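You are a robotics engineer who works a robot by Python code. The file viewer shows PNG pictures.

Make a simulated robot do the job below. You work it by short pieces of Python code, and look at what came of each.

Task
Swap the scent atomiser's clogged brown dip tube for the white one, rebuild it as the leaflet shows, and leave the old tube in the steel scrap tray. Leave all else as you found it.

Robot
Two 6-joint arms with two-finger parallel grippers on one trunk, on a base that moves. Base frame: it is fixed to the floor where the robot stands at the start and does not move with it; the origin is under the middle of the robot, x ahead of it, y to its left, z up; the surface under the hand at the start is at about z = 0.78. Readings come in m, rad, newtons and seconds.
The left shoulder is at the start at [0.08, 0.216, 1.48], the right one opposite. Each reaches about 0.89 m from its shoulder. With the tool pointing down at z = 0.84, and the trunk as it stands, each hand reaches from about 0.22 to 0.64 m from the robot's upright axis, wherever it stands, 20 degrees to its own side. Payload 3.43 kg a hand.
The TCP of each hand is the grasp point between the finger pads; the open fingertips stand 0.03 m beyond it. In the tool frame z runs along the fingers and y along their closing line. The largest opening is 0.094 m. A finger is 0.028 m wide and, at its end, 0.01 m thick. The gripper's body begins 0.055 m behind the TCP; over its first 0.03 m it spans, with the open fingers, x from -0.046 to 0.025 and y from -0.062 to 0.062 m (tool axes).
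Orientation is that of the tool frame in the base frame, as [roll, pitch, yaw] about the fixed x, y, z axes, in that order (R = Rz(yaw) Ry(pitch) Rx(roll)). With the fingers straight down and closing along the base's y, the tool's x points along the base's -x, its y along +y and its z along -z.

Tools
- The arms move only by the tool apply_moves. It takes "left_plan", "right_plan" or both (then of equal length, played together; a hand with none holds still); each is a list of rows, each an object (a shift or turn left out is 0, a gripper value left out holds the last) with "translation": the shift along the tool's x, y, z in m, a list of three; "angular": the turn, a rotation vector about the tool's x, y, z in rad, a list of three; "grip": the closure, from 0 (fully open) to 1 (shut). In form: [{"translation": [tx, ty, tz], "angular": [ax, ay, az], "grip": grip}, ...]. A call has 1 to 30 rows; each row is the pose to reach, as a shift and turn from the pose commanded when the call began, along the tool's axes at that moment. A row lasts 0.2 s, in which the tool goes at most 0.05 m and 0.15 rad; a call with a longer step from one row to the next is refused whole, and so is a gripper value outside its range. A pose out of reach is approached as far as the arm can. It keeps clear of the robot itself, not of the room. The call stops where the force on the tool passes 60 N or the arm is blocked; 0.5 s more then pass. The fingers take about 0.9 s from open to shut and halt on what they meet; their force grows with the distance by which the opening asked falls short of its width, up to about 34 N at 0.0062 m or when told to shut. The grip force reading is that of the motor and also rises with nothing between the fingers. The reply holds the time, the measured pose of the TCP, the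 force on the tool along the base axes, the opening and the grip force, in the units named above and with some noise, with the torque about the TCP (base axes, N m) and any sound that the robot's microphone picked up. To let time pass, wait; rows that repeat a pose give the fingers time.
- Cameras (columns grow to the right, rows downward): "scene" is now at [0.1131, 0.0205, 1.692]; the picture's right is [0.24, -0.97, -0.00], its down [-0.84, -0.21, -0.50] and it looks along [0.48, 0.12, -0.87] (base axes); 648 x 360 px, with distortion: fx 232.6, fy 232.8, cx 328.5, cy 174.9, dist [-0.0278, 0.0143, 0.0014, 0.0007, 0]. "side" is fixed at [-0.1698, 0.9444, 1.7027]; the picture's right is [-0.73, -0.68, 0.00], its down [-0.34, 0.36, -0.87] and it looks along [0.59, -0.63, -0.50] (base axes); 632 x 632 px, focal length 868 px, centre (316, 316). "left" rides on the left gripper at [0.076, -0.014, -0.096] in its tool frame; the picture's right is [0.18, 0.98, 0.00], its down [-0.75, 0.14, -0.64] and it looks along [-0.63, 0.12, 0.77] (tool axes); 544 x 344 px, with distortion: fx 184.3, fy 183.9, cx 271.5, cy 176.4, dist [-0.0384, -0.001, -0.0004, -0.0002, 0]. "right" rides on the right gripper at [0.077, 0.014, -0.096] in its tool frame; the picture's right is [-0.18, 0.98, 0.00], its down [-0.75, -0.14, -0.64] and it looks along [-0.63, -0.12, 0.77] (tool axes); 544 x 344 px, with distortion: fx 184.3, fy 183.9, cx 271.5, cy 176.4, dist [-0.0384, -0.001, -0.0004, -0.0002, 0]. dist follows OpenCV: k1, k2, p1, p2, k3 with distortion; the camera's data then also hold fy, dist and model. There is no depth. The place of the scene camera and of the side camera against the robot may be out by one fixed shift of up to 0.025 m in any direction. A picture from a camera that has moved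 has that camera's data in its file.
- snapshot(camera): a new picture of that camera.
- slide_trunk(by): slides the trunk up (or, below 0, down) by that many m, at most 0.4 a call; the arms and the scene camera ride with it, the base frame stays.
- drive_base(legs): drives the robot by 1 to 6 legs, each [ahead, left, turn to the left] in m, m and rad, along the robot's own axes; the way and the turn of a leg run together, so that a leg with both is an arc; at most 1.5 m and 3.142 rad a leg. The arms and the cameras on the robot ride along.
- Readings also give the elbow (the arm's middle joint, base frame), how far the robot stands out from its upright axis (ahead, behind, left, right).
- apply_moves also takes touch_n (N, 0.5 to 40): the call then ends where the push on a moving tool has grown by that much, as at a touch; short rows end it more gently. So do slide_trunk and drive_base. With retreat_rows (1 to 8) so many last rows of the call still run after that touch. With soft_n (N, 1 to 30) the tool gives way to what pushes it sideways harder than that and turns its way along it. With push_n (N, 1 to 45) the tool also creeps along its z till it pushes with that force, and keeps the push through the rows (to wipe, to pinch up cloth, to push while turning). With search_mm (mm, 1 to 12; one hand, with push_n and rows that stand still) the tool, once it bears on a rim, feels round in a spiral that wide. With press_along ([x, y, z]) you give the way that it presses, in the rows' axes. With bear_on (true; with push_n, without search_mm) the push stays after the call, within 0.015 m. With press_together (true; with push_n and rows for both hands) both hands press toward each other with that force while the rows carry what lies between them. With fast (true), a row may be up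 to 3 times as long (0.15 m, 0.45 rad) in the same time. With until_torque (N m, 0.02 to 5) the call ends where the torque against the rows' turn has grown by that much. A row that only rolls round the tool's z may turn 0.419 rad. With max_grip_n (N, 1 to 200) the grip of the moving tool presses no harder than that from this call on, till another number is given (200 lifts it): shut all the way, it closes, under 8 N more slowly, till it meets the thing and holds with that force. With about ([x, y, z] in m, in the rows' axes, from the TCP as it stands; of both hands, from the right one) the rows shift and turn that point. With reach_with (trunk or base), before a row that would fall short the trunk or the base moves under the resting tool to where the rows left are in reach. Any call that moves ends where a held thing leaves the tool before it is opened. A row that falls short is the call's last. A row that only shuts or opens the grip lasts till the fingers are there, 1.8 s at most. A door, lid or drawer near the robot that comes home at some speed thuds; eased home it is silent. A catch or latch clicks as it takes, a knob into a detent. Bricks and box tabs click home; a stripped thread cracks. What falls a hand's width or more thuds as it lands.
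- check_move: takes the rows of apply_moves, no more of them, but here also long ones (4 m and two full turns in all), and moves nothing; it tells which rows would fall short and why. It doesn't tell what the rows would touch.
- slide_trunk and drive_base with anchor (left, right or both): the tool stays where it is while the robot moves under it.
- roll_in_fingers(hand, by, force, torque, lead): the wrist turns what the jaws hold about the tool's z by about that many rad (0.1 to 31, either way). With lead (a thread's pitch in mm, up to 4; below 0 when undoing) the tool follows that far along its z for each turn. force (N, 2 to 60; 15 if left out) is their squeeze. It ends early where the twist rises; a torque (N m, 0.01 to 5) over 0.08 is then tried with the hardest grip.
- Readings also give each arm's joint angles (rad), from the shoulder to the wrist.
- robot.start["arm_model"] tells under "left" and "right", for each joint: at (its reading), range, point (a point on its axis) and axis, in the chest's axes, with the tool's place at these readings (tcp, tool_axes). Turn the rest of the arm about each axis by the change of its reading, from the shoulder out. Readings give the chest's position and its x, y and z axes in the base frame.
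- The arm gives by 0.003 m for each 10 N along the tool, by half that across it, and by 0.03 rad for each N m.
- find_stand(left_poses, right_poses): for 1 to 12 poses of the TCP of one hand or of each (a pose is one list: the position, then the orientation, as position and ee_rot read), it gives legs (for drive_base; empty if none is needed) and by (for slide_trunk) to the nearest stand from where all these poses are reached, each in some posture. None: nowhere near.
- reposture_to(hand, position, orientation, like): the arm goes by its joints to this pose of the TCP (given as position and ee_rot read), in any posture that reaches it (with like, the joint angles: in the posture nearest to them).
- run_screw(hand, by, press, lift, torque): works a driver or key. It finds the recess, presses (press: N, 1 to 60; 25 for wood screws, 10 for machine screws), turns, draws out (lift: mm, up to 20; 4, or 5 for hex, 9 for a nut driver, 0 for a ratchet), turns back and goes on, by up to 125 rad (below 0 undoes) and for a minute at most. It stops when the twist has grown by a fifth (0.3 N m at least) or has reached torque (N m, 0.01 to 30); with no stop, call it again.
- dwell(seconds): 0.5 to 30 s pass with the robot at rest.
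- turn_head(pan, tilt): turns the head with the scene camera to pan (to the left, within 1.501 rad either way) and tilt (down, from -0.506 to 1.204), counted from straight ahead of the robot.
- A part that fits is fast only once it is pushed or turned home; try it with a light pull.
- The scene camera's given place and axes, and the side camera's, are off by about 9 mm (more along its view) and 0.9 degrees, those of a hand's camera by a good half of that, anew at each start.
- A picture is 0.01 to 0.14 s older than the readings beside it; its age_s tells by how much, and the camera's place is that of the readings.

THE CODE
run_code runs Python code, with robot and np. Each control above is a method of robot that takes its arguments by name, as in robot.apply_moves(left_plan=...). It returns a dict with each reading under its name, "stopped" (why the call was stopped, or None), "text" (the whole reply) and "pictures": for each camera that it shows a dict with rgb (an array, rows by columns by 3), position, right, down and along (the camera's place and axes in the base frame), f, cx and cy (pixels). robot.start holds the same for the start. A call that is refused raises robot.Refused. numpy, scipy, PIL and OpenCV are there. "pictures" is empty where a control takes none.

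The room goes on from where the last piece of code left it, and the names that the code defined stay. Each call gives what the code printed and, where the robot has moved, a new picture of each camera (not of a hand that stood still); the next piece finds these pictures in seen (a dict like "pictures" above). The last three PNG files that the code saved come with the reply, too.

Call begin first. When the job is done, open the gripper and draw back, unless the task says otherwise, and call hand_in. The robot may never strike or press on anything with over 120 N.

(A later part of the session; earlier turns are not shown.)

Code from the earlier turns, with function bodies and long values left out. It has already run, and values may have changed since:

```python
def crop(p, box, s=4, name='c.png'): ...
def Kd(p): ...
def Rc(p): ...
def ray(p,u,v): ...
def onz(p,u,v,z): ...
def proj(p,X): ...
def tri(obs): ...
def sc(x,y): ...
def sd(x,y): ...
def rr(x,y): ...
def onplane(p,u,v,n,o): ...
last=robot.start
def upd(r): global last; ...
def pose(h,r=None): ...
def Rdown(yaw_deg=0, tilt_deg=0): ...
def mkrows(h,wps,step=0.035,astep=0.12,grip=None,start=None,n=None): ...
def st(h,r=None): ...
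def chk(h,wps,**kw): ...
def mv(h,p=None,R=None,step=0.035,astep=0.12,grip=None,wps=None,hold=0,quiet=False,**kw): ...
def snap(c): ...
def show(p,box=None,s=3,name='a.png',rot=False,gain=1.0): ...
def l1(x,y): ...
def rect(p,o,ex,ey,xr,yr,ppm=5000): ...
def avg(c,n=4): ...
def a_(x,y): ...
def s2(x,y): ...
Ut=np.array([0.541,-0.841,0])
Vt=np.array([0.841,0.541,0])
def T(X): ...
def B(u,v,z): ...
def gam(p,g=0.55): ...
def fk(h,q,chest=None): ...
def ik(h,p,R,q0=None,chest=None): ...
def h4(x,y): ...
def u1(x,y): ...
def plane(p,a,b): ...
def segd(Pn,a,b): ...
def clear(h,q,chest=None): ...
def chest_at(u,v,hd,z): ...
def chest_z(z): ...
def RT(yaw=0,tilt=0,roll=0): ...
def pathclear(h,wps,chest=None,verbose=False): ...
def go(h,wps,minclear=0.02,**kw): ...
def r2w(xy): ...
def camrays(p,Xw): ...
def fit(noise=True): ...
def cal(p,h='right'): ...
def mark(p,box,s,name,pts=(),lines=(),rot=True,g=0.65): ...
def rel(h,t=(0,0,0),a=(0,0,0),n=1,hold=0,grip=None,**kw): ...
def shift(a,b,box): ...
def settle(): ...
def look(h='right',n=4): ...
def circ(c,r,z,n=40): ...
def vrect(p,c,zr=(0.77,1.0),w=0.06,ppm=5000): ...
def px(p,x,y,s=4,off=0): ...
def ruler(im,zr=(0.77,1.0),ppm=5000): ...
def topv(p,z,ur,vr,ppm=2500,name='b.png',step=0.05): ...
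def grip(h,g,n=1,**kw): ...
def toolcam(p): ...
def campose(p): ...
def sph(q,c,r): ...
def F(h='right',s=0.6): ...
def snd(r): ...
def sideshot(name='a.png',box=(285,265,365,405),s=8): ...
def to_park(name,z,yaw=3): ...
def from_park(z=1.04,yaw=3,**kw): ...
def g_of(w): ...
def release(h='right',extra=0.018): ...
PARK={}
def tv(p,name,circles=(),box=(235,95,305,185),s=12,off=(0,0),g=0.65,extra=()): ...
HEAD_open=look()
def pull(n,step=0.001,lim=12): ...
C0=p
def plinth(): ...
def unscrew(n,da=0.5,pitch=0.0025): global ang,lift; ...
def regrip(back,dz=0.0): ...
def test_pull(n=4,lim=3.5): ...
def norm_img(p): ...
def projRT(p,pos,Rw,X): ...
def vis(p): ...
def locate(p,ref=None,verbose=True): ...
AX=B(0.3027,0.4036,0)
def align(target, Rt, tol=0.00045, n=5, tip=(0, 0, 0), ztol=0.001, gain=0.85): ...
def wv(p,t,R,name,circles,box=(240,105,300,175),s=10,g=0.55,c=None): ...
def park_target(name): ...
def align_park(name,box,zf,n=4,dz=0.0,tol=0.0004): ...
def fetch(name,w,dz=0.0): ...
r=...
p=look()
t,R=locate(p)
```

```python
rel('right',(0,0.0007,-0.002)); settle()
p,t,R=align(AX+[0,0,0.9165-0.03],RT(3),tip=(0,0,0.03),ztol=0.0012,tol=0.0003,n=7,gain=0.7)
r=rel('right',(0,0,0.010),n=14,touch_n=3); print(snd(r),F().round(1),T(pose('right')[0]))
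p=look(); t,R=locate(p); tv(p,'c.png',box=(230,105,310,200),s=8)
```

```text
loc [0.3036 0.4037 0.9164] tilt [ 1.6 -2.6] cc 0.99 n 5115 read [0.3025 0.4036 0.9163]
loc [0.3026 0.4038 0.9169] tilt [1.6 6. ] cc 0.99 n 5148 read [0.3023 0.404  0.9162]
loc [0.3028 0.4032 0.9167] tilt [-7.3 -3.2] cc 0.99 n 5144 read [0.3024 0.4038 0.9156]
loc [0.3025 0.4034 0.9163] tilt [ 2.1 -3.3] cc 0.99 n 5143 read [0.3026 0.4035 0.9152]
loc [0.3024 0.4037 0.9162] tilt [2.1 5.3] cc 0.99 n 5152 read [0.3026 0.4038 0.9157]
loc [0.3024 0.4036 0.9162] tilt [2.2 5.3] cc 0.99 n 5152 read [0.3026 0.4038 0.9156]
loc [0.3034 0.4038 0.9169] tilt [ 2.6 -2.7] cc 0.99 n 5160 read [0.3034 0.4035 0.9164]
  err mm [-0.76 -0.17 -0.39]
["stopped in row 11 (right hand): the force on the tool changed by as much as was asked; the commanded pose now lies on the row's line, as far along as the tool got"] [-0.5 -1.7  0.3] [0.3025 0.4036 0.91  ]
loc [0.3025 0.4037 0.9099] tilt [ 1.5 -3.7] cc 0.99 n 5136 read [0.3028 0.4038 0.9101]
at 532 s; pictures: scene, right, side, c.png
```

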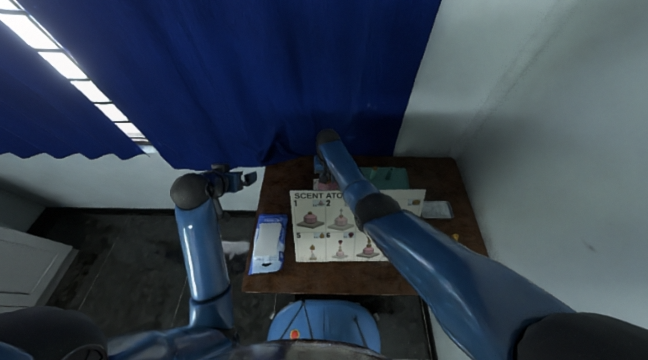

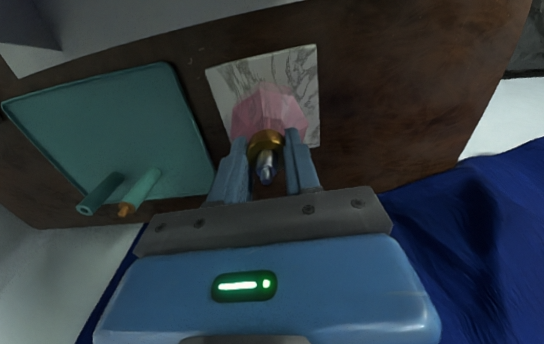

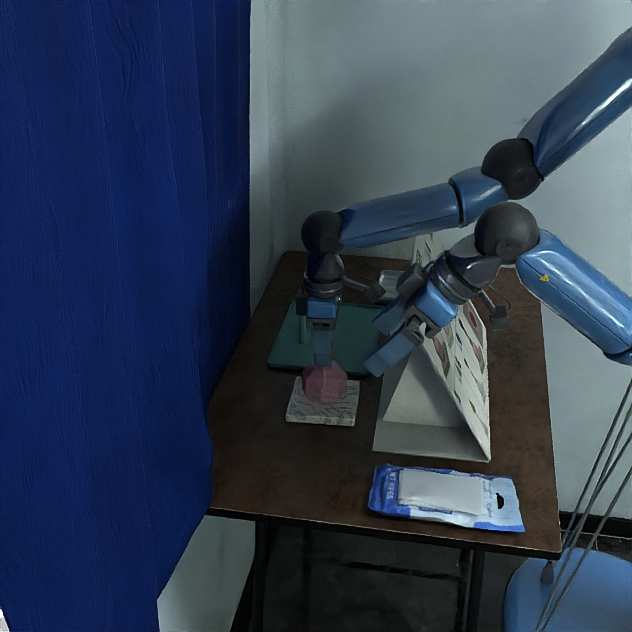

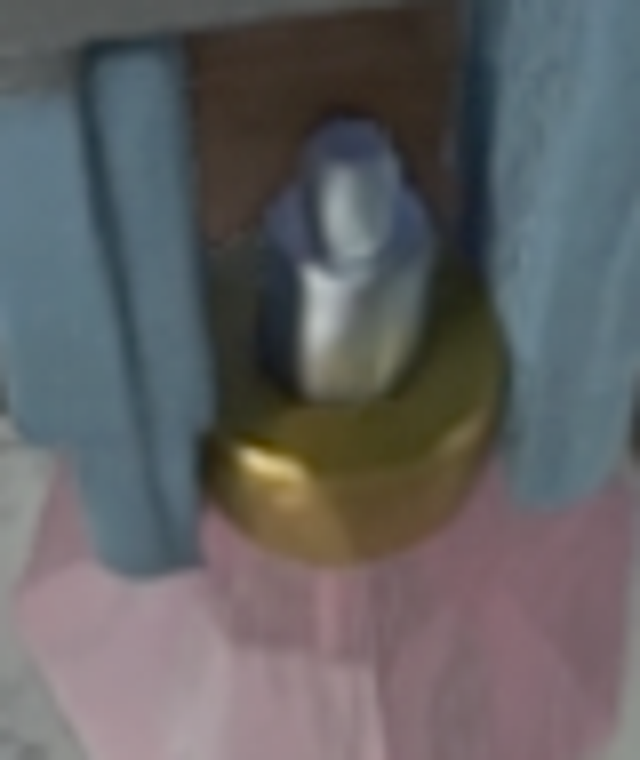

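```python
ang=0
def screw(n,da=0.5,pitch=0.0025,ft=2.0,tq=0.15):
    global ang
    f=F()
    for i in range(n):
        if last['right_joint angles'][6]+da>2.9: break
        dz=pitch*da/(2*np.pi)+np.clip((ft-f[2])*0.00015,-0.0004,0.0005)
        j0=last['right_joint angles'][6]
        r=rel('right',(0,0,dz),(0,0,da),n=5,until_torque=tq); m=r['right_moment']; f=F(); ang+=last['right_joint angles'][6]-j0
        print('%.2f'%ang,T(pose('right')[0]),f.round(1),m,last['right_moment'][2],last['right_opening'],last['right_joint angles'][6],plinth(),snd(r),snd(last))
        if r['stopped'] or np.abs(f).max()>9 or snd(r): return False
    return True
screw(5); p=look(); locate(p)
```

```text
0.50 [0.3027 0.4036 0.9098] [ 0.5 -0.4  0.8] [0.02, -0.01, 0.03] -0.03 0.031 0.822 [ 0.14  0.01  0.18 -0.04] [] []
1.00 [0.3027 0.4036 0.9096] [ 0.2 -0.8  0.3] [0.03, 0.01, 0.02] -0.04 0.031 1.321 [ 0.08  0.01  0.19 -0.03] [] []
1.50 [0.3034 0.4028 0.9077] [ 0.6 -0.7  0.6] [-0.03, 0.0, -0.01] -0.01 0.031 1.82 [ 0.13 -0.02  0.16 -0.08] [] []
2.00 [0.3035 0.4026 0.9075] [ 0.5 -1.   0.6] [0.0, 0.0, 0.01] -0.04 0.031 2.321 [ 0.14 -0.02  0.18 -0.04] [] []
2.50 [0.3035 0.4026 0.9073] [ 0.3 -0.8  0.9] [0.01, -0.03, 0.02] -0.03 0.031 2.822 [ 0.1   0.01  0.21 -0.05] [] []
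loc [0.3025 0.4037 0.9077] tilt [-3.3 -0.6] cc 0.98 n 1046 read [0.3028 0.403  0.908 ]
at 542 s; pictures: scene, right, side
```

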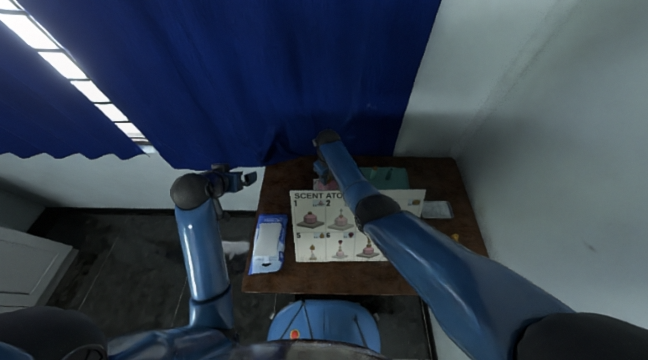

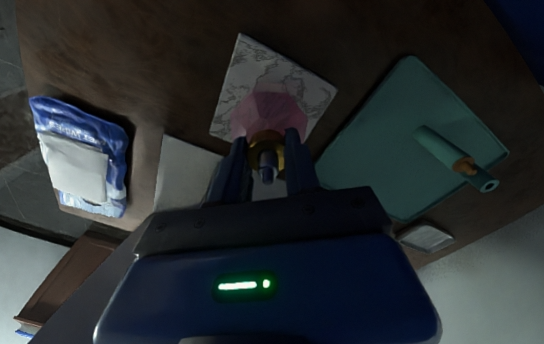

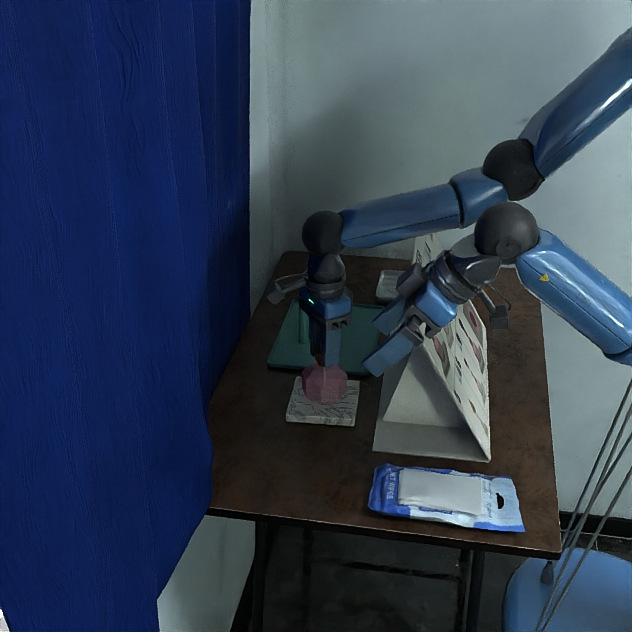

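```python
print(test_pull(n=4,lim=2.5))
p=regrip(-5.4,-0.0005); locate(p)
r=grip('right',1.0); print(F().round(1),last['right_opening'],last['right_grasp_force'],snd(r))
screw(11)
```

```text
pull 0 0.0 [-0.  -0.4 -1.4] []
pull 1 0.0 [-2.  -0.8 -4.5] []
held [-0.2 -1.7  0.1]
False
[] [] [0.3042 0.4043 0.9072] [0.3031 0.4046 0.9078] -2.581
loc [0.3037 0.4045 0.9076] tilt [-5.4 -1.2] cc 0.98 n 429 read [0.3036 0.4045 0.9075]
[-0.4  2.4  0.2] 0.0322 19.3 []
3.00 [0.303  0.4041 0.9079] [ 0.5 -0.8  1.1] [-0.04, -0.02, 0.0] -0.03 0.0322 -2.084 [ 0.15 -0.06  0.17 -0.08] [] []
3.50 [0.3027 0.4041 0.9062] [ 0.8 -0.   1.3] [0.03, -0.05, -0.05] -0.04 0.0322 -1.583 [ 0.13  0.03  0.16 -0.06] [] []
4.00 [0.3028 0.4036 0.9059] [-0.  -0.5  0.9] [-0.04, 0.01, 0.02] -0.05 0.0322 -1.086 [ 0.13  0.04  0.16 -0.07] [] []
4.50 [0.3024 0.4031 0.9074] [ 0.4 -0.9  0.9] [0.04, -0.02, 0.02] -0.01 0.0322 -0.581 [ 0.15  0.03  0.17 -0.08] [] []
5.00 [0.3021 0.4029 0.9072] [ 0.5 -0.9  0.6] [-0.01, 0.06, -0.02] 0.01 0.0322 -0.08 [ 0.12 -0.05  0.21 -0.08] [] []
5.50 [0.3017 0.4029 0.907 ] [ 1.  -4.1  2.3] [0.04, -0.01, 0.02] 0.01 0.0322 0.419 [ 0.16  0.03  0.19 -0.08] [] []
6.00 [0.3015 0.4029 0.9059] [-0.2 -1.8  3.2] [0.01, -0.02, 0.04] 0.0 0.0322 0.918 [ 0.11 -0.01  0.19 -0.07] [] []
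6.50 [0.3012 0.4032 0.9057] [-2.6 -1.8  0.9] [0.11, -0.08, 0.03] 0.03 0.0322 1.421 [ 0.16  0.02  0.16 -0.07] [] []
7.01 [0.303  0.4038 0.9058] [-3.  -0.6  0.3] [0.02, 0.03, 0.0] 0.05 0.0322 1.922 [ 0.14  0.01  0.24 -0.06] [] []
7.51 [0.3032 0.404  0.9055] [-2.3  1.6  2.5] [0.03, -0.05, 0.02] 0.03 0.0322 2.423 [ 0.1  -0.02  0.21 -0.07] [] []
at 572 s; pictures: scene, right, side
```

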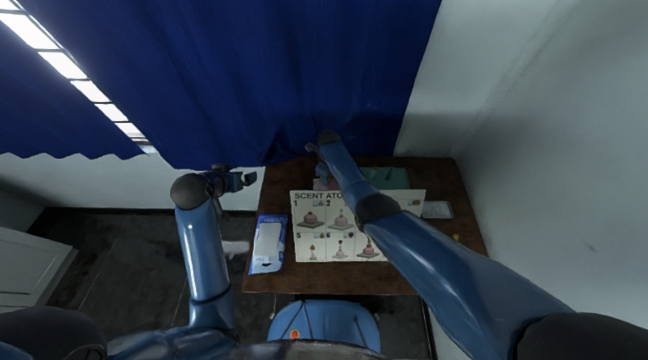

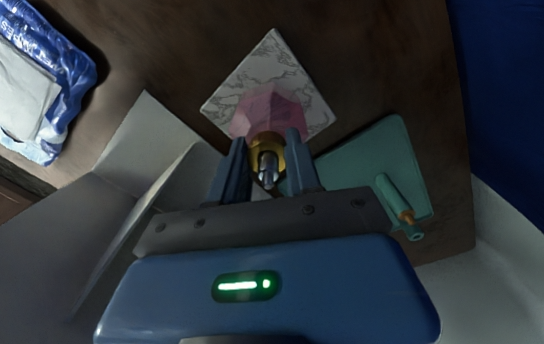

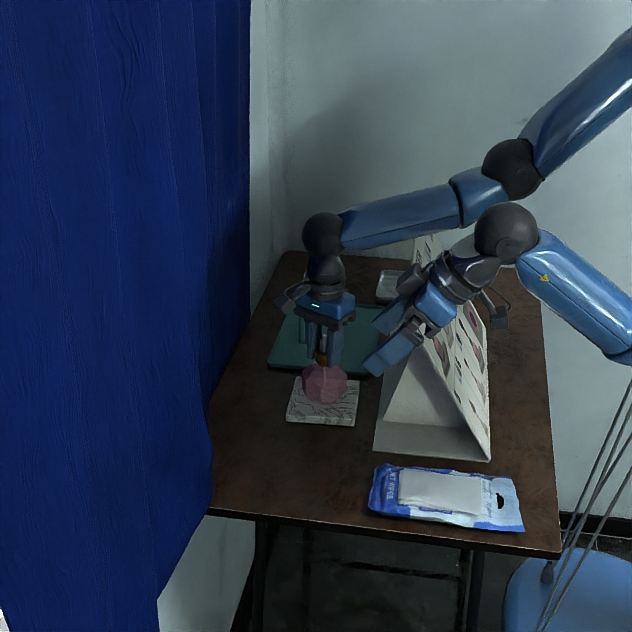

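```python
p=regrip(-5.0,-0.0003); locate(p)
r=grip('right',1.0); print(F().round(1),last['right_opening'],last['right_grasp_force'],snd(r))
if screw(7,ft=1.2,tq=0.13):
    screw(12,da=0.15,ft=1.0,tq=0.13)
```

```text
[] [] [0.302  0.4025 0.904 ] [0.3036 0.403  0.9052] -2.58
loc [0.3026 0.4027 0.9046] tilt [-1.1  0.2] cc 0.98 n 408 read [0.3028 0.4027 0.9046]
[ 0.2 -1.2  1. ] 0.0322 19.9 []
8.01 [0.3025 0.4034 0.9048] [-0.  -0.1  0.4] [-0.03, 0.02, -0.02] -0.03 0.0322 -2.077 [ 0.16 -0.02  0.18 -0.05] [] []
8.51 [0.3025 0.4035 0.9046] [ 0.1 -0.7  0.6] [-0.05, 0.02, 0.05] -0.05 0.0322 -1.578 [ 0.21 -0.03  0.21 -0.1 ] [] []
9.00 [0.3027 0.4037 0.904 ] [ 0.5 -0.7  0.9] [0.0, 0.02, 0.0] -0.03 0.0322 -1.084 [ 0.15 -0.04  0.14 -0.12] [] []
9.50 [0.3028 0.4038 0.9038] [-0.2  2.2  1. ] [-0.03, 0.03, 0.04] -0.03 0.0322 -0.583 [ 0.17  0.01  0.22 -0.07] [] []
10.01 [0.3028 0.4039 0.9036] [-0.8 -0.4  1.3] [0.01, -0.01, 0.02] -0.02 0.0322 -0.079 [ 0.1  -0.02  0.21 -0.11] [] []
10.51 [0.3034 0.4035 0.9032] [-3.1 -0.3  0.4] [0.04, 0.02, 0.02] 0.04 0.0322 0.421 [ 0.16 -0.03  0.21 -0.1 ] [] []
11.00 [0.3036 0.4035 0.903 ] [ 0.  -0.9  1. ] [0.04, 0.04, 0.02] -0.01 0.0322 0.915 [ 0.12 -0.05  0.16 -0.09] [] []
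11.15 [0.3036 0.4035 0.9029] [-0.2 -0.4  0.7] [-0.01, 0.0, -0.01] 0.02 0.0322 1.066 [ 0.14 -0.04  0.17 -0.1 ] [] []
11.30 [0.3036 0.4034 0.9029] [ 0.3 -0.4  1.1] [0.05, -0.01, -0.02] 0.03 0.0322 1.216 [ 0.1  -0.07  0.22 -0.11] [] []
11.45 [0.3036 0.4034 0.9028] [ 0.6 -0.6  1. ] [0.0, 0.01, 0.03] 0.01 0.0322 1.363 [ 0.08 -0.05  0.17 -0.09] [] []
11.60 [0.3036 0.4034 0.9027] [ 0.5 -0.6  0.9] [-0.05, 0.02, 0.01] 0.05 0.0322 1.515 [ 0.09 -0.05  0.22 -0.11] [] []
11.75 [0.3036 0.4034 0.9027] [ 0.5 -1.   3.1] [0.0, -0.01, 0.0] 0.03 0.0322 1.667 [ 0.07 -0.04  0.16 -0.1 ] [] []
11.90 [0.3028 0.4031 0.9024] [-0.  -0.6  1. ] [0.01, -0.01, 0.02] -0.01 0.0322 1.815 [ 0.07 -0.05  0.14 -0.1 ] [] []
12.05 [0.3028 0.4029 0.9024] [0.2 2.2 1.1] [0.02, 0.0, 0.01] 0.05 0.0322 1.967 [ 0.09 -0.07  0.17 -0.09] [] []
12.20 [0.3028 0.4029 0.9023] [-2.2 -0.8  0.3] [-0.01, 0.07, 0.04] 0.04 0.0322 2.115 [ 0.09 -0.03  0.16 -0.1 ] [] []
12.35 [0.3028 0.4029 0.9022] [ 0.2 -0.9  0.7] [0.0, -0.01, 0.05] 0.04 0.0322 2.264 [ 0.06 -0.03  0.18 -0.08] [] []
12.50 [0.3028 0.4028 0.9022] [ 0.5 -0.5  0.8] [-0.02, 0.01, 0.06] 0.02 0.0322 2.41 [ 0.08 -0.03  0.15 -0.11] [] []
12.65 [0.3028 0.4028 0.9021] [ 0.7 -0.7  1.2] [-0.03, 0.04, 0.07] 0.03 0.0322 2.564 [ 0.1  -0.03  0.18 -0.09] [] []
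12.80 [0.3027 0.4029 0.9021] [ 0.6 -1.   0.8] [-0.01, 0.01, 0.15] 0.09 0.0322 2.716 [ 0.08 -0.04  0.14 -0.07] [] []
at 617 s; pictures: scene, right, side
```

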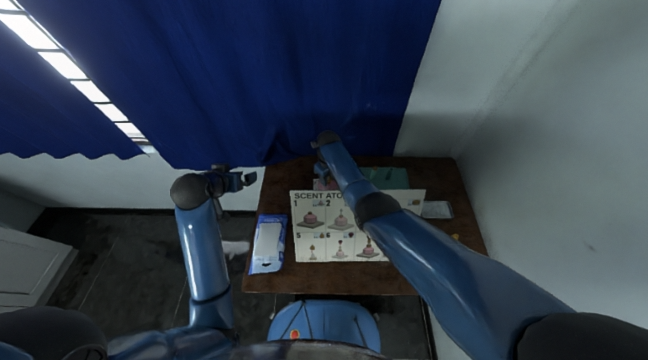

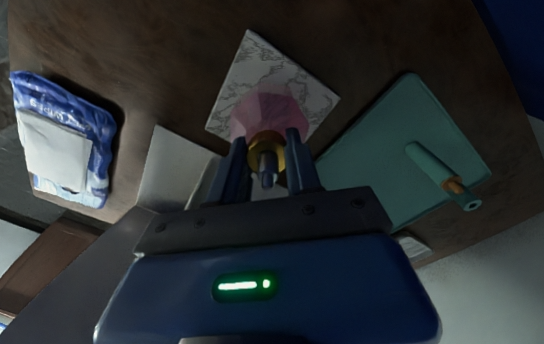

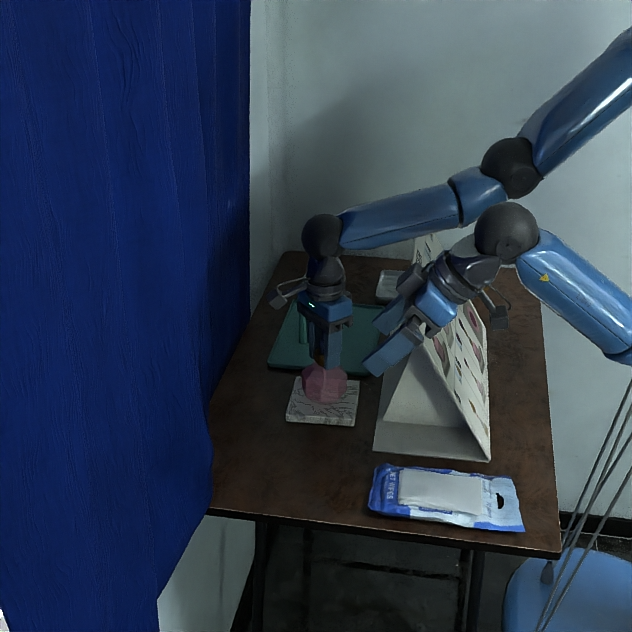

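```python
def Mz(n=4):
    return float(np.mean([settle()['right_moment'][2] for i in range(n)]))
print(Mz())
for i in range(5):
    r=rel('right',a=(0,0,0.03),n=2,until_torque=0.12); m=r['right_moment'][2]; mz=Mz(); pl=plinth()
    print(i,last['right_joint angles'][6],m,round(mz,3),pl,last['right_opening'],snd(r))
    if mz>0.2 or np.abs(pl).max()>0.5 or r['stopped']: break
```

```text
0.0675
0 2.73 -0.08 -0.022 [ 0.06 -0.01  0.16 -0.04] 0.0322 ['stopped in row 2 (right hand): the torque grew by the amount asked; the commanded pose is now the measured one']
at 622 s; pictures: scene, side
```

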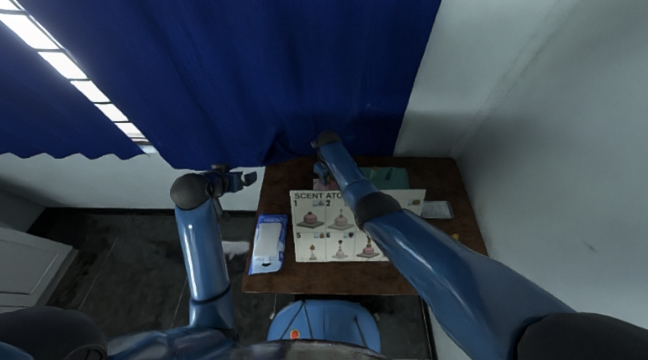

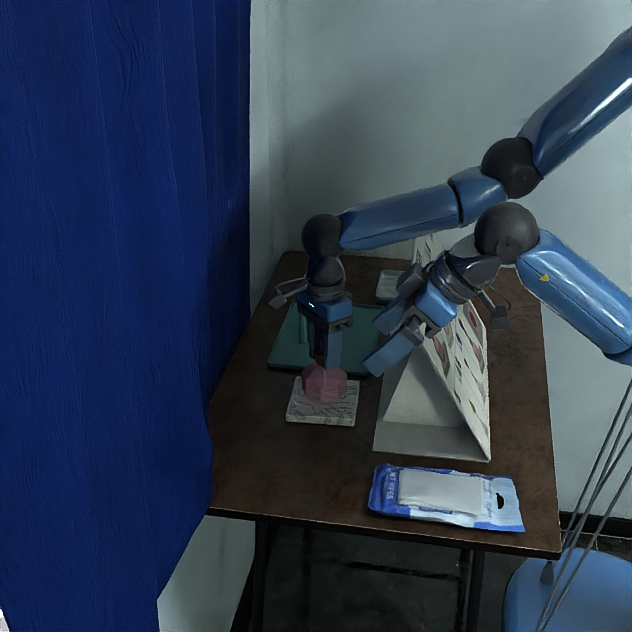

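```python
r=rel('right',a=(0,0,0.08),n=6,until_torque=0.22); print(last['right_joint angles'][6],r['right_moment'],Mz(2),plinth(),snd(r))
grip('right',g_of(0.055)); rel('right',a=(0,0,-(last['right_joint angles'][6]-0.32)),n=10); settle()
p,t,R=align(AX+[0,0,0.9049],RT(3),n=3,tol=0.0006)
wv(p,t,R,'a.png',[(0.0162,0.8925),(0.0075,0.915)],box=(230,105,310,200),s=8,g=0.65)
wv(C0,*locate(C0),'b.png',[(0.0162,0.8925),(0.0075,0.915)],box=(230,105,310,200),s=8,g=0.65)
rel('right',(0,0,-0.076),n=5); settle(); d=sideshot('c.png'); print(plinth())
```

```text
2.805 [0.02, -0.02, -0.04] -0.015 [ 0.06 -0.01  0.16 -0.04] ['stopped in row 6 (right hand): the torque grew by the amount asked; the commanded pose is now the measured one']
loc [0.3022 0.4037 0.903 ] tilt [-2.7 -2.2] cc 0.99 n 5124 read [0.3019 0.4036 0.9022]
loc [0.3032 0.4039 0.9048] tilt [-3.1 -2. ] cc 0.99 n 5140 read [0.3038 0.4039 0.9038]
loc [0.3022 0.4031 0.9053] tilt [-2.3 -2.4] cc 0.99 n 5134 read [0.3029 0.403  0.9051]
  err mm [ 0.53  0.47 -0.45]
loc [0.3027 0.4039 0.9049] tilt [2.5 0.2] cc 1.00 n 5185 read [0.303  0.4046 0.9047]
[ 0.09 -0.02  0.18 -0.03]
at 633 s; pictures: scene, right, side, a.png, b.png, c.png
```

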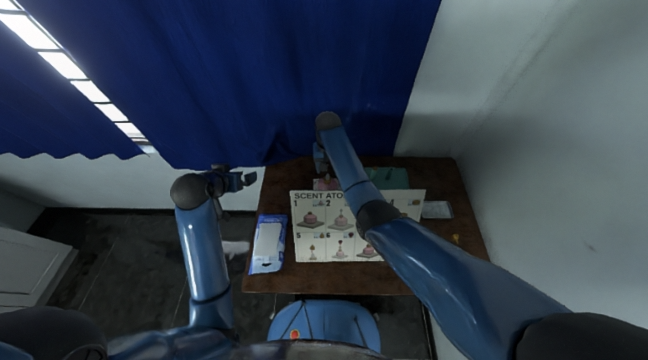

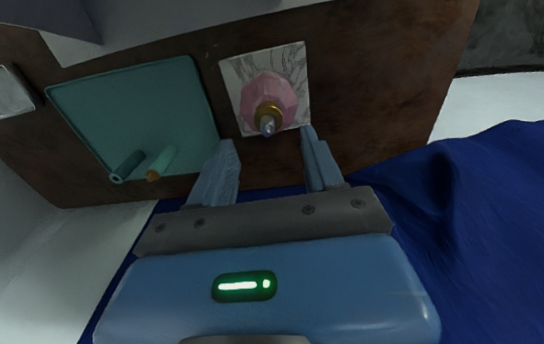

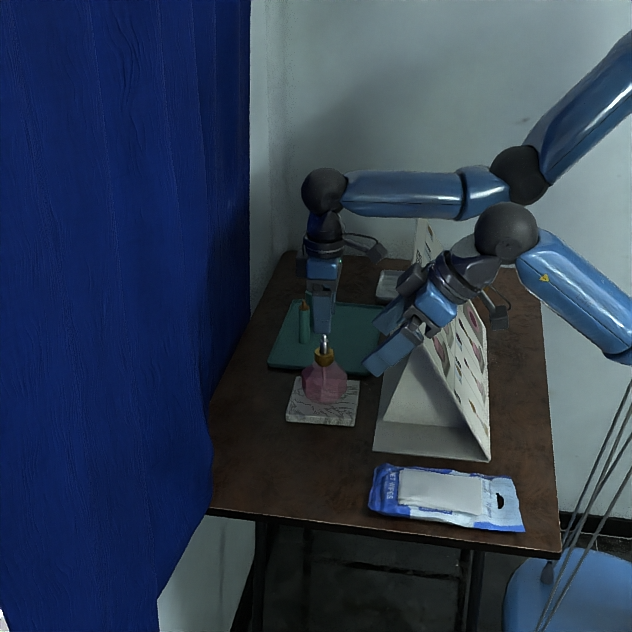

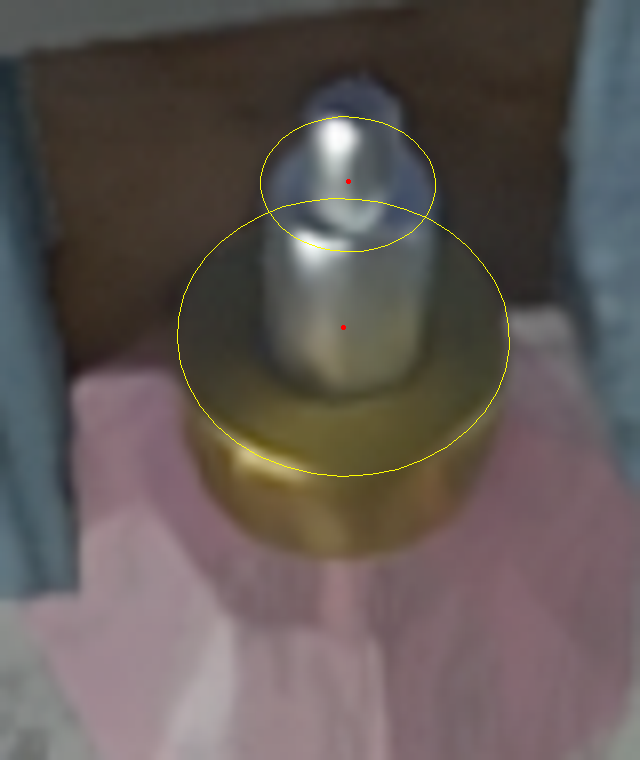

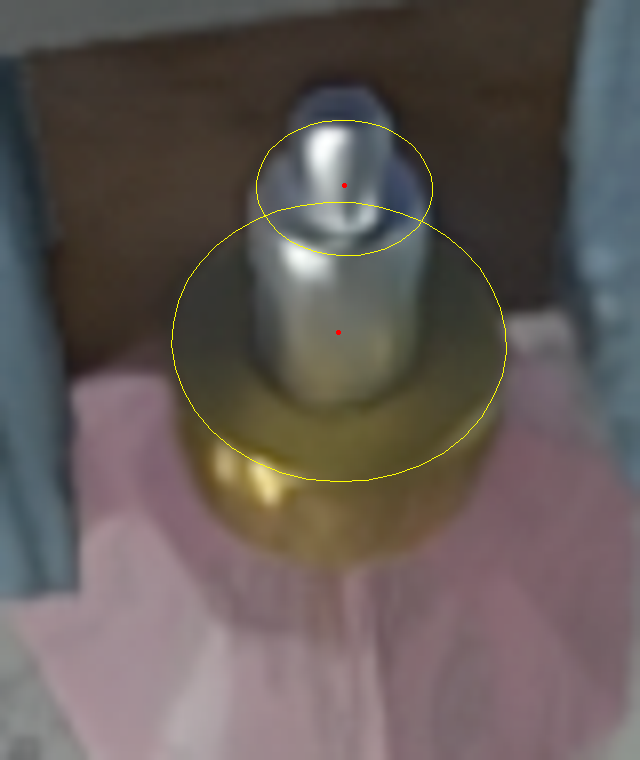

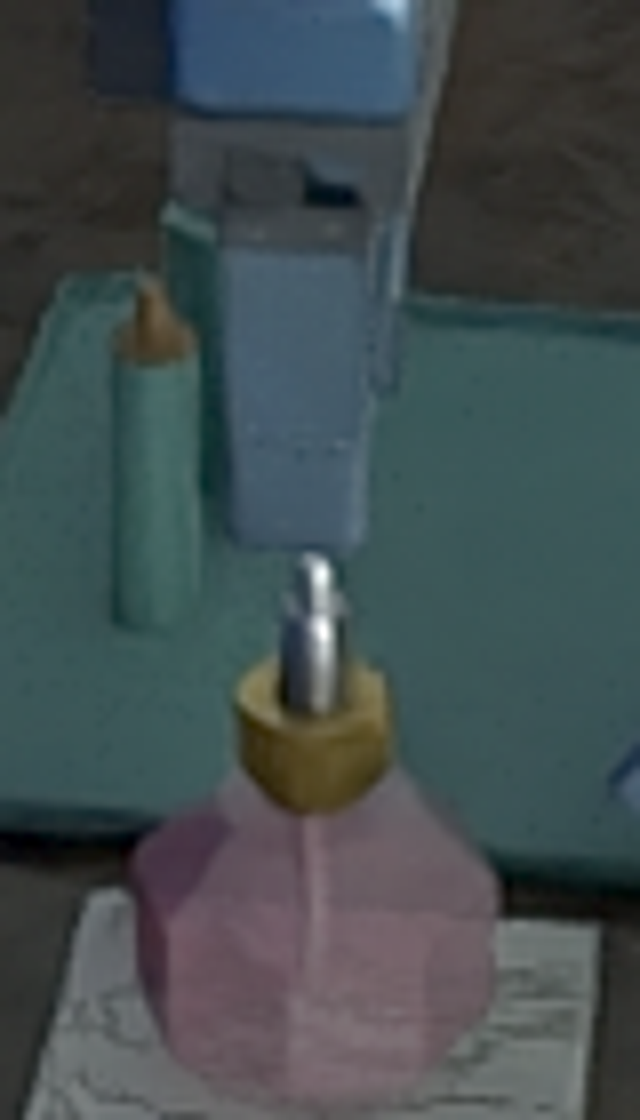

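```python
fetch('head',0.038)
p=align_park('head',(252,122,284,175),0.018)
tv(p,'a.png',[(0.0102,0.013),(0.004,0.002)],s=8); tv(PARK['head_open'],'b.png',[(0.0102,0.013),(0.004,0.002)],s=8); tv(HEAD_open,'c.png',[(0.0102,0.013),(0.004,0.002)],s=8)
```

```text
[0.7994 0.2088 0.8627] [-3.141, 0.001, -2.516] 0.0383
park err [-0.05  0.21] 0.12 [0.  1.2 1.6]
at 643 s; pictures: scene, right, side, a.png, b.png, c.png
```

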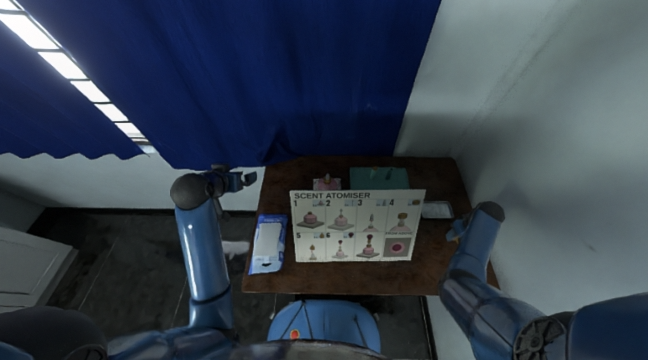

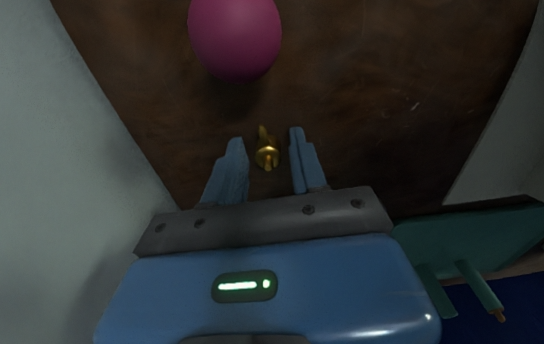

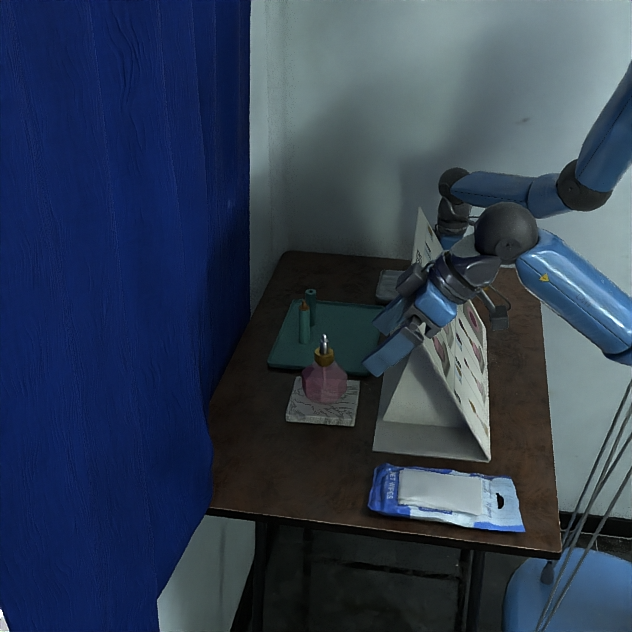

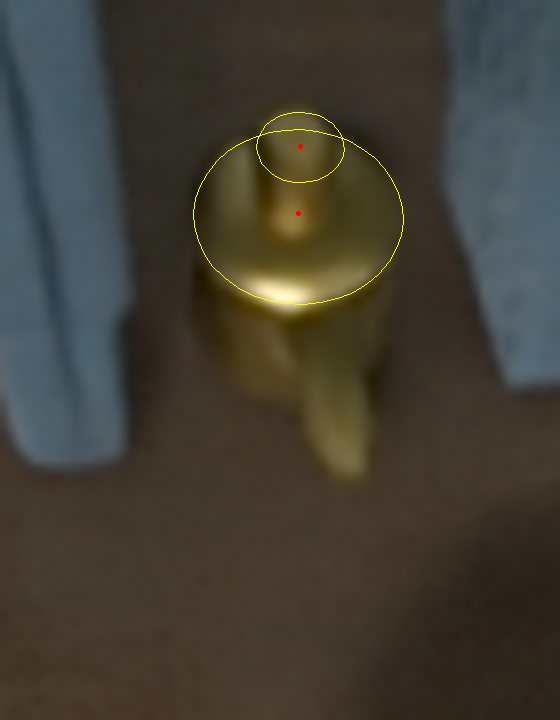

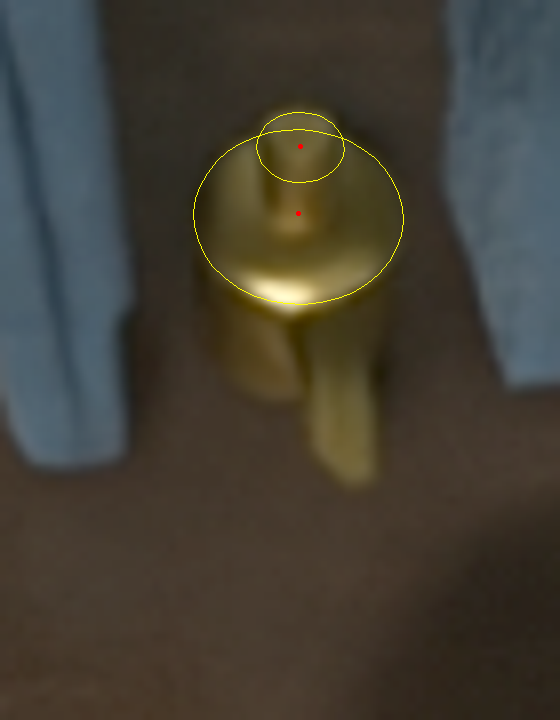

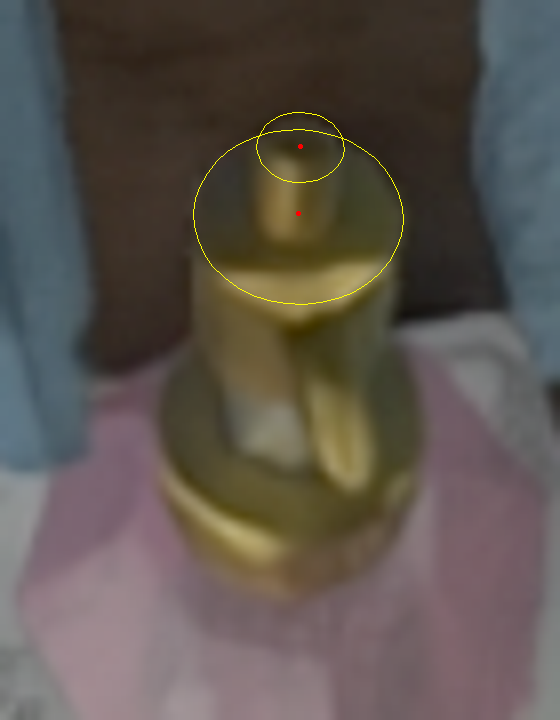

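```python
r=grip('right',1.0,max_grip_n=26); print(F(),last['right_opening'],last['right_grasp_force'],snd(r))
rel('right',(0,0,-0.04),n=4); settle()
p=look(); tv(p,'b.png',[(0.0102,0.013),(0.004,0.002)],s=8)
from_park(0.98)
go('right',[(AX+[0,0,0.964],RT(3))],step=0.015,quiet=True); settle()
ST=AX+0.0005*Ut+0.0002*Vt
p,t,R=align(ST+[0,0,0.964-0.0335],RT(3),tip=(-0.0006,0,0.0335),ztol=0.0015,tol=0.0004,n=6,gain=0.7)
tv(p,'c.png',s=8); d=sideshot()
```

```text
[-0.0276 -0.006   0.32  ] 0.02 23.0 []
[0.3021 0.4028 0.9796] [3.141, -0.001, -2.518] 0.02
loc [0.3029 0.4043 0.964 ] tilt [-0.6 -0.7] cc 0.97 n 5090 read [0.3034 0.4049 0.9641]
loc [0.3029 0.4043 0.9641] tilt [-0.5 -0.8] cc 0.96 n 5094 read [0.3034 0.4048 0.9641]
loc [0.3039 0.4026 0.9645] tilt [-1.  -1.1] cc 0.96 n 5103 read [0.3046 0.4032 0.9646]
loc [0.3029 0.4028 0.9641] tilt [-0.3 -0.7] cc 0.96 n 5105 read [0.3035 0.4034 0.9639]
loc [0.3038 0.4028 0.9637] tilt [-0.7  0.2] cc 0.96 n 5110 read [0.3046 0.4029 0.9635]
loc [0.3028 0.4035 0.9636] tilt [-0.9 -0.6] cc 0.96 n 5103 read [0.3032 0.4039 0.9636]
  err mm [ 0.43 -0.34  0.43]
at 659 s; pictures: scene, right, side, b.png, c.png, a.png
```

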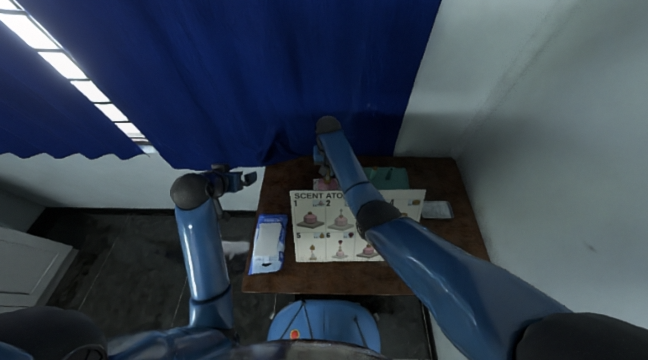

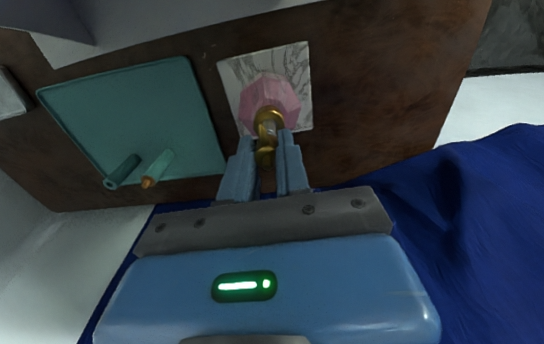

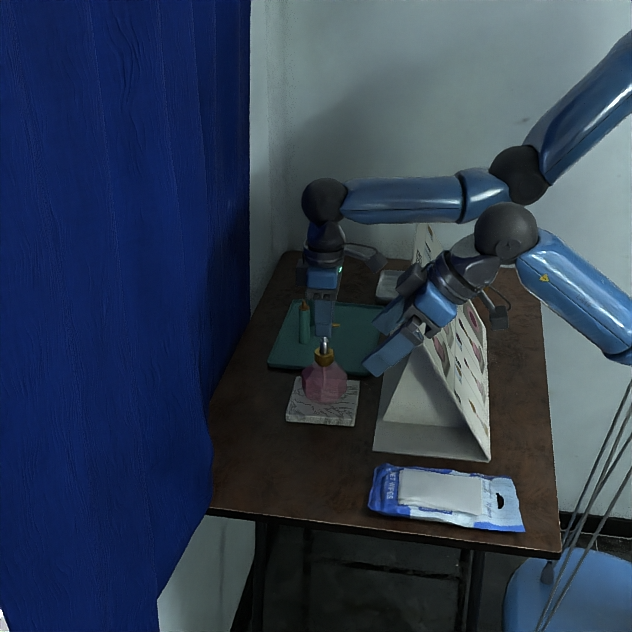

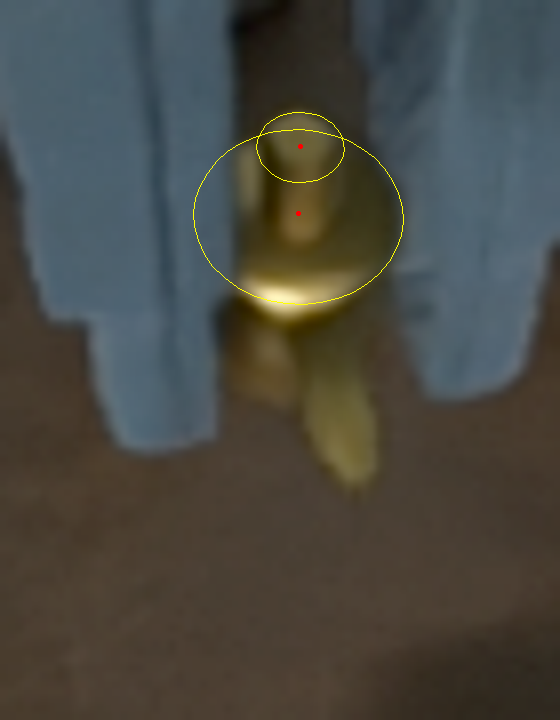

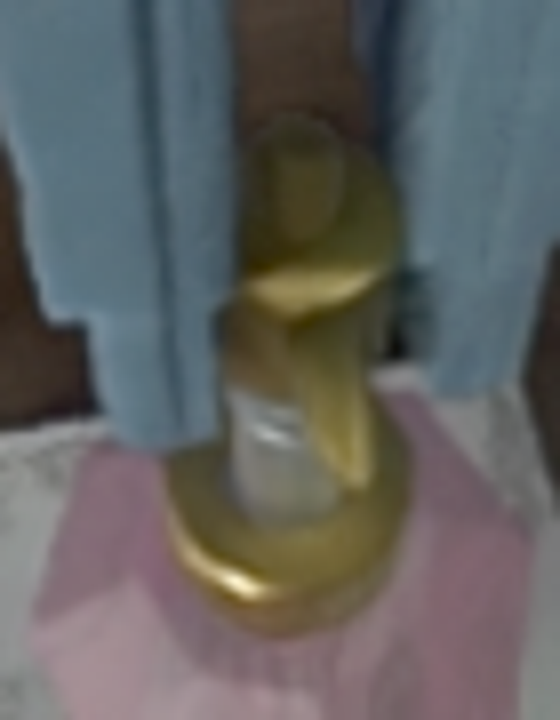

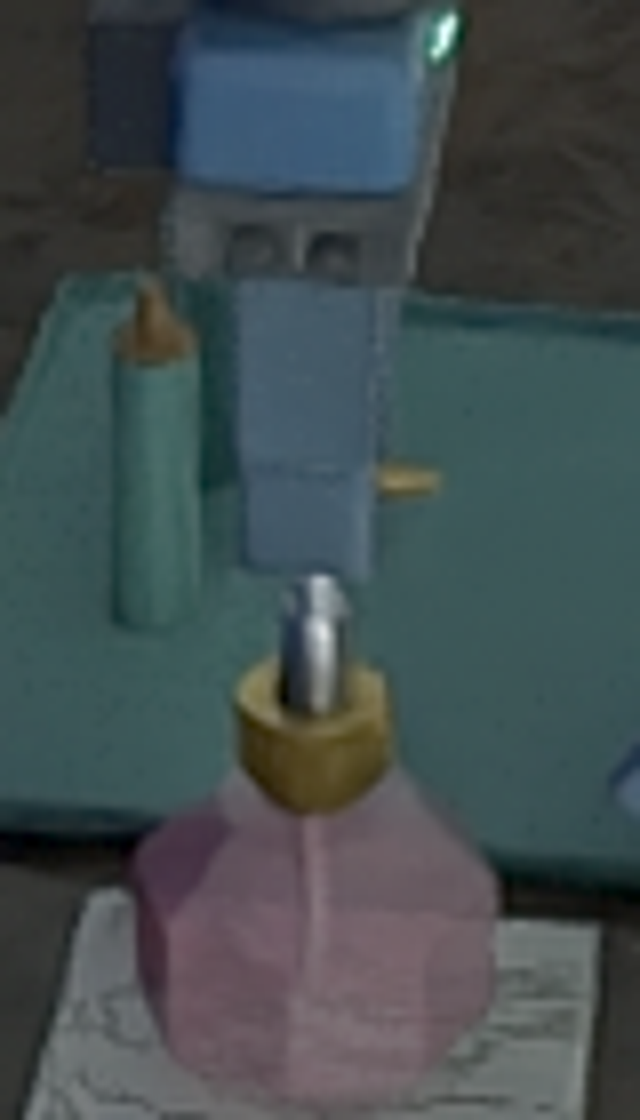

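```python
r=rel('right',(0,0,0.018),n=20,touch_n=3); print(snd(r),F().round(1),T(pose('right')[0]))
p=look(); t,R=locate(p); tv(p,'c.png',s=8)
```

```text
["stopped in row 12 (right hand): the force on the tool changed by as much as was asked; the commanded pose now lies on the row's line, as far along as the tool got"] [ 0.4 -0.7 -1.7] [0.3035 0.4029 0.9534]
loc [0.3031 0.4034 0.9546] tilt [-0.4 -1.3] cc 0.97 n 5099 read [0.3038 0.4036 0.9539]
at 663 s; pictures: scene, right, side, c.png
```

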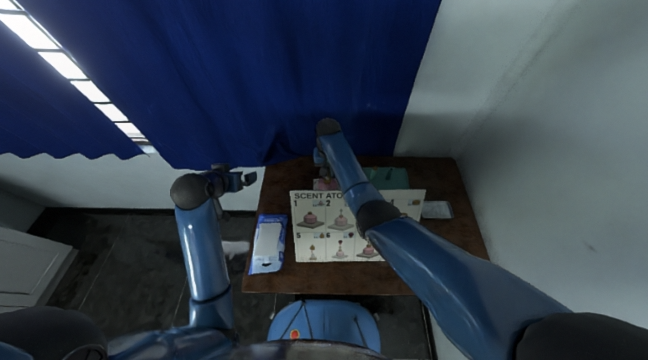

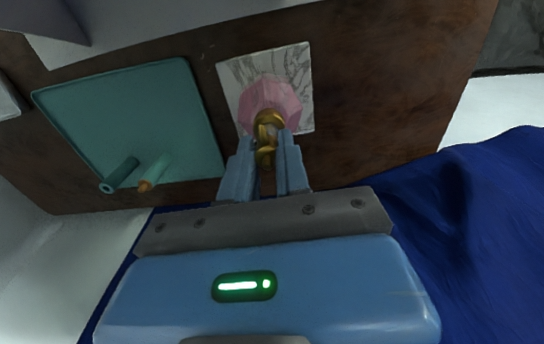

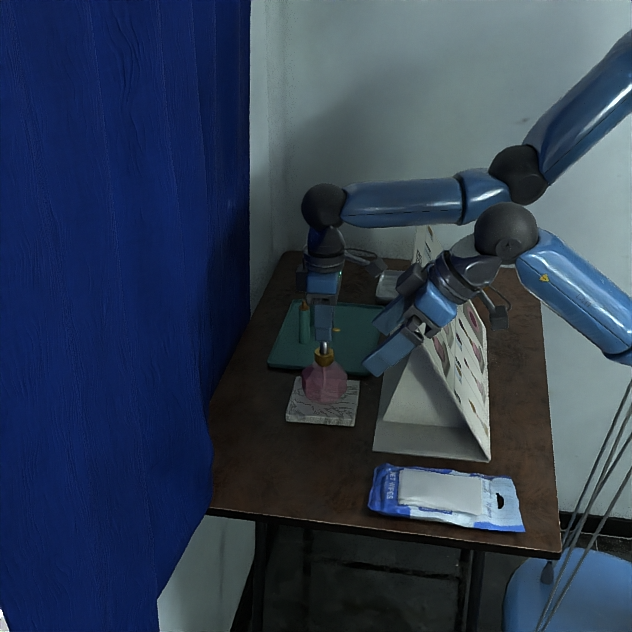

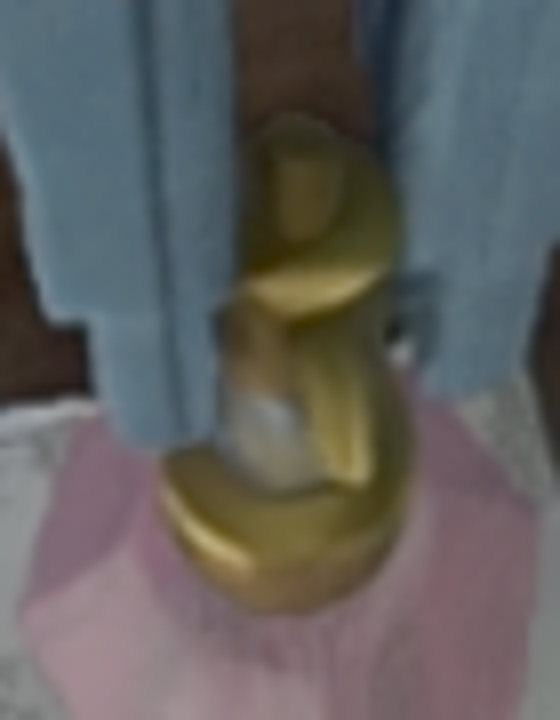

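```python
def press(n,step=0.0015,lim=17):
    for i in range(n):
        r=rel('right',(0,0,step),n=2); f=F(); t,R=locate(look(n=2),verbose=False)
        print(i,T(t),f.round(1),last['right_moment'],last['right_opening'],snd(r),snd(last))
        if f[2]>lim or np.abs(f[:2]).max()>6: break
press(14)
p=look(); tv(p,'c.png',s=8)
```

```text
0 [0.303  0.4033 0.9544] [ 2.2 -0.9  0.4] [-0.1, -0.03, 0.0] 0.02 [] []
1 [0.3031 0.4034 0.9538] [ 1.5 -1.2  3.9] [-0.09, 0.0, -0.02] 0.02 [] []
2 [0.303  0.4036 0.953 ] [ 1.4 -1.2  5. ] [-0.07, 0.03, 0.03] 0.02 [] []
3 [0.303  0.4037 0.9526] [ 1.8 -1.2  5.9] [-0.07, 0.03, 0.0] 0.02 [] []
4 [0.3029 0.4034 0.952 ] [ 1.8 -0.3  7.2] [-0.07, -0.07, 0.01] 0.02 [] []
5 [0.3028 0.4033 0.95  ] [1.6 0.9 5.6] [-0.07, -0.04, -0.01] 0.02 [] []
6 [0.3029 0.4032 0.9495] [1.5 0.4 5.5] [-0.07, -0.04, 0.0] 0.02 ['heard: snap'] []
7 [0.3028 0.4034 0.9483] [ 3.6 -1.5  8.3] [-0.1, -0.02, -0.02] 0.02 [] []
8 [0.3028 0.4036 0.9483] [ 2.2 -2.4 12. ] [-0.1, 0.03, -0.04] 0.02 [] []
9 [0.3027 0.4036 0.9482] [ 3.  -3.2 15.7] [-0.11, 0.05, 0.01] 0.02 [] []
10 [0.3027 0.4037 0.9477] [ 4.9 -1.9 16.6] [-0.14, -0.03, 0.0] 0.02 [] []
11 [0.3027 0.4039 0.9467] [ 3.3 -1.8 17.2] [-0.11, -0.01, 0.0] 0.0204 [] []
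at 677 s; pictures: scene, right, side, c.png
```

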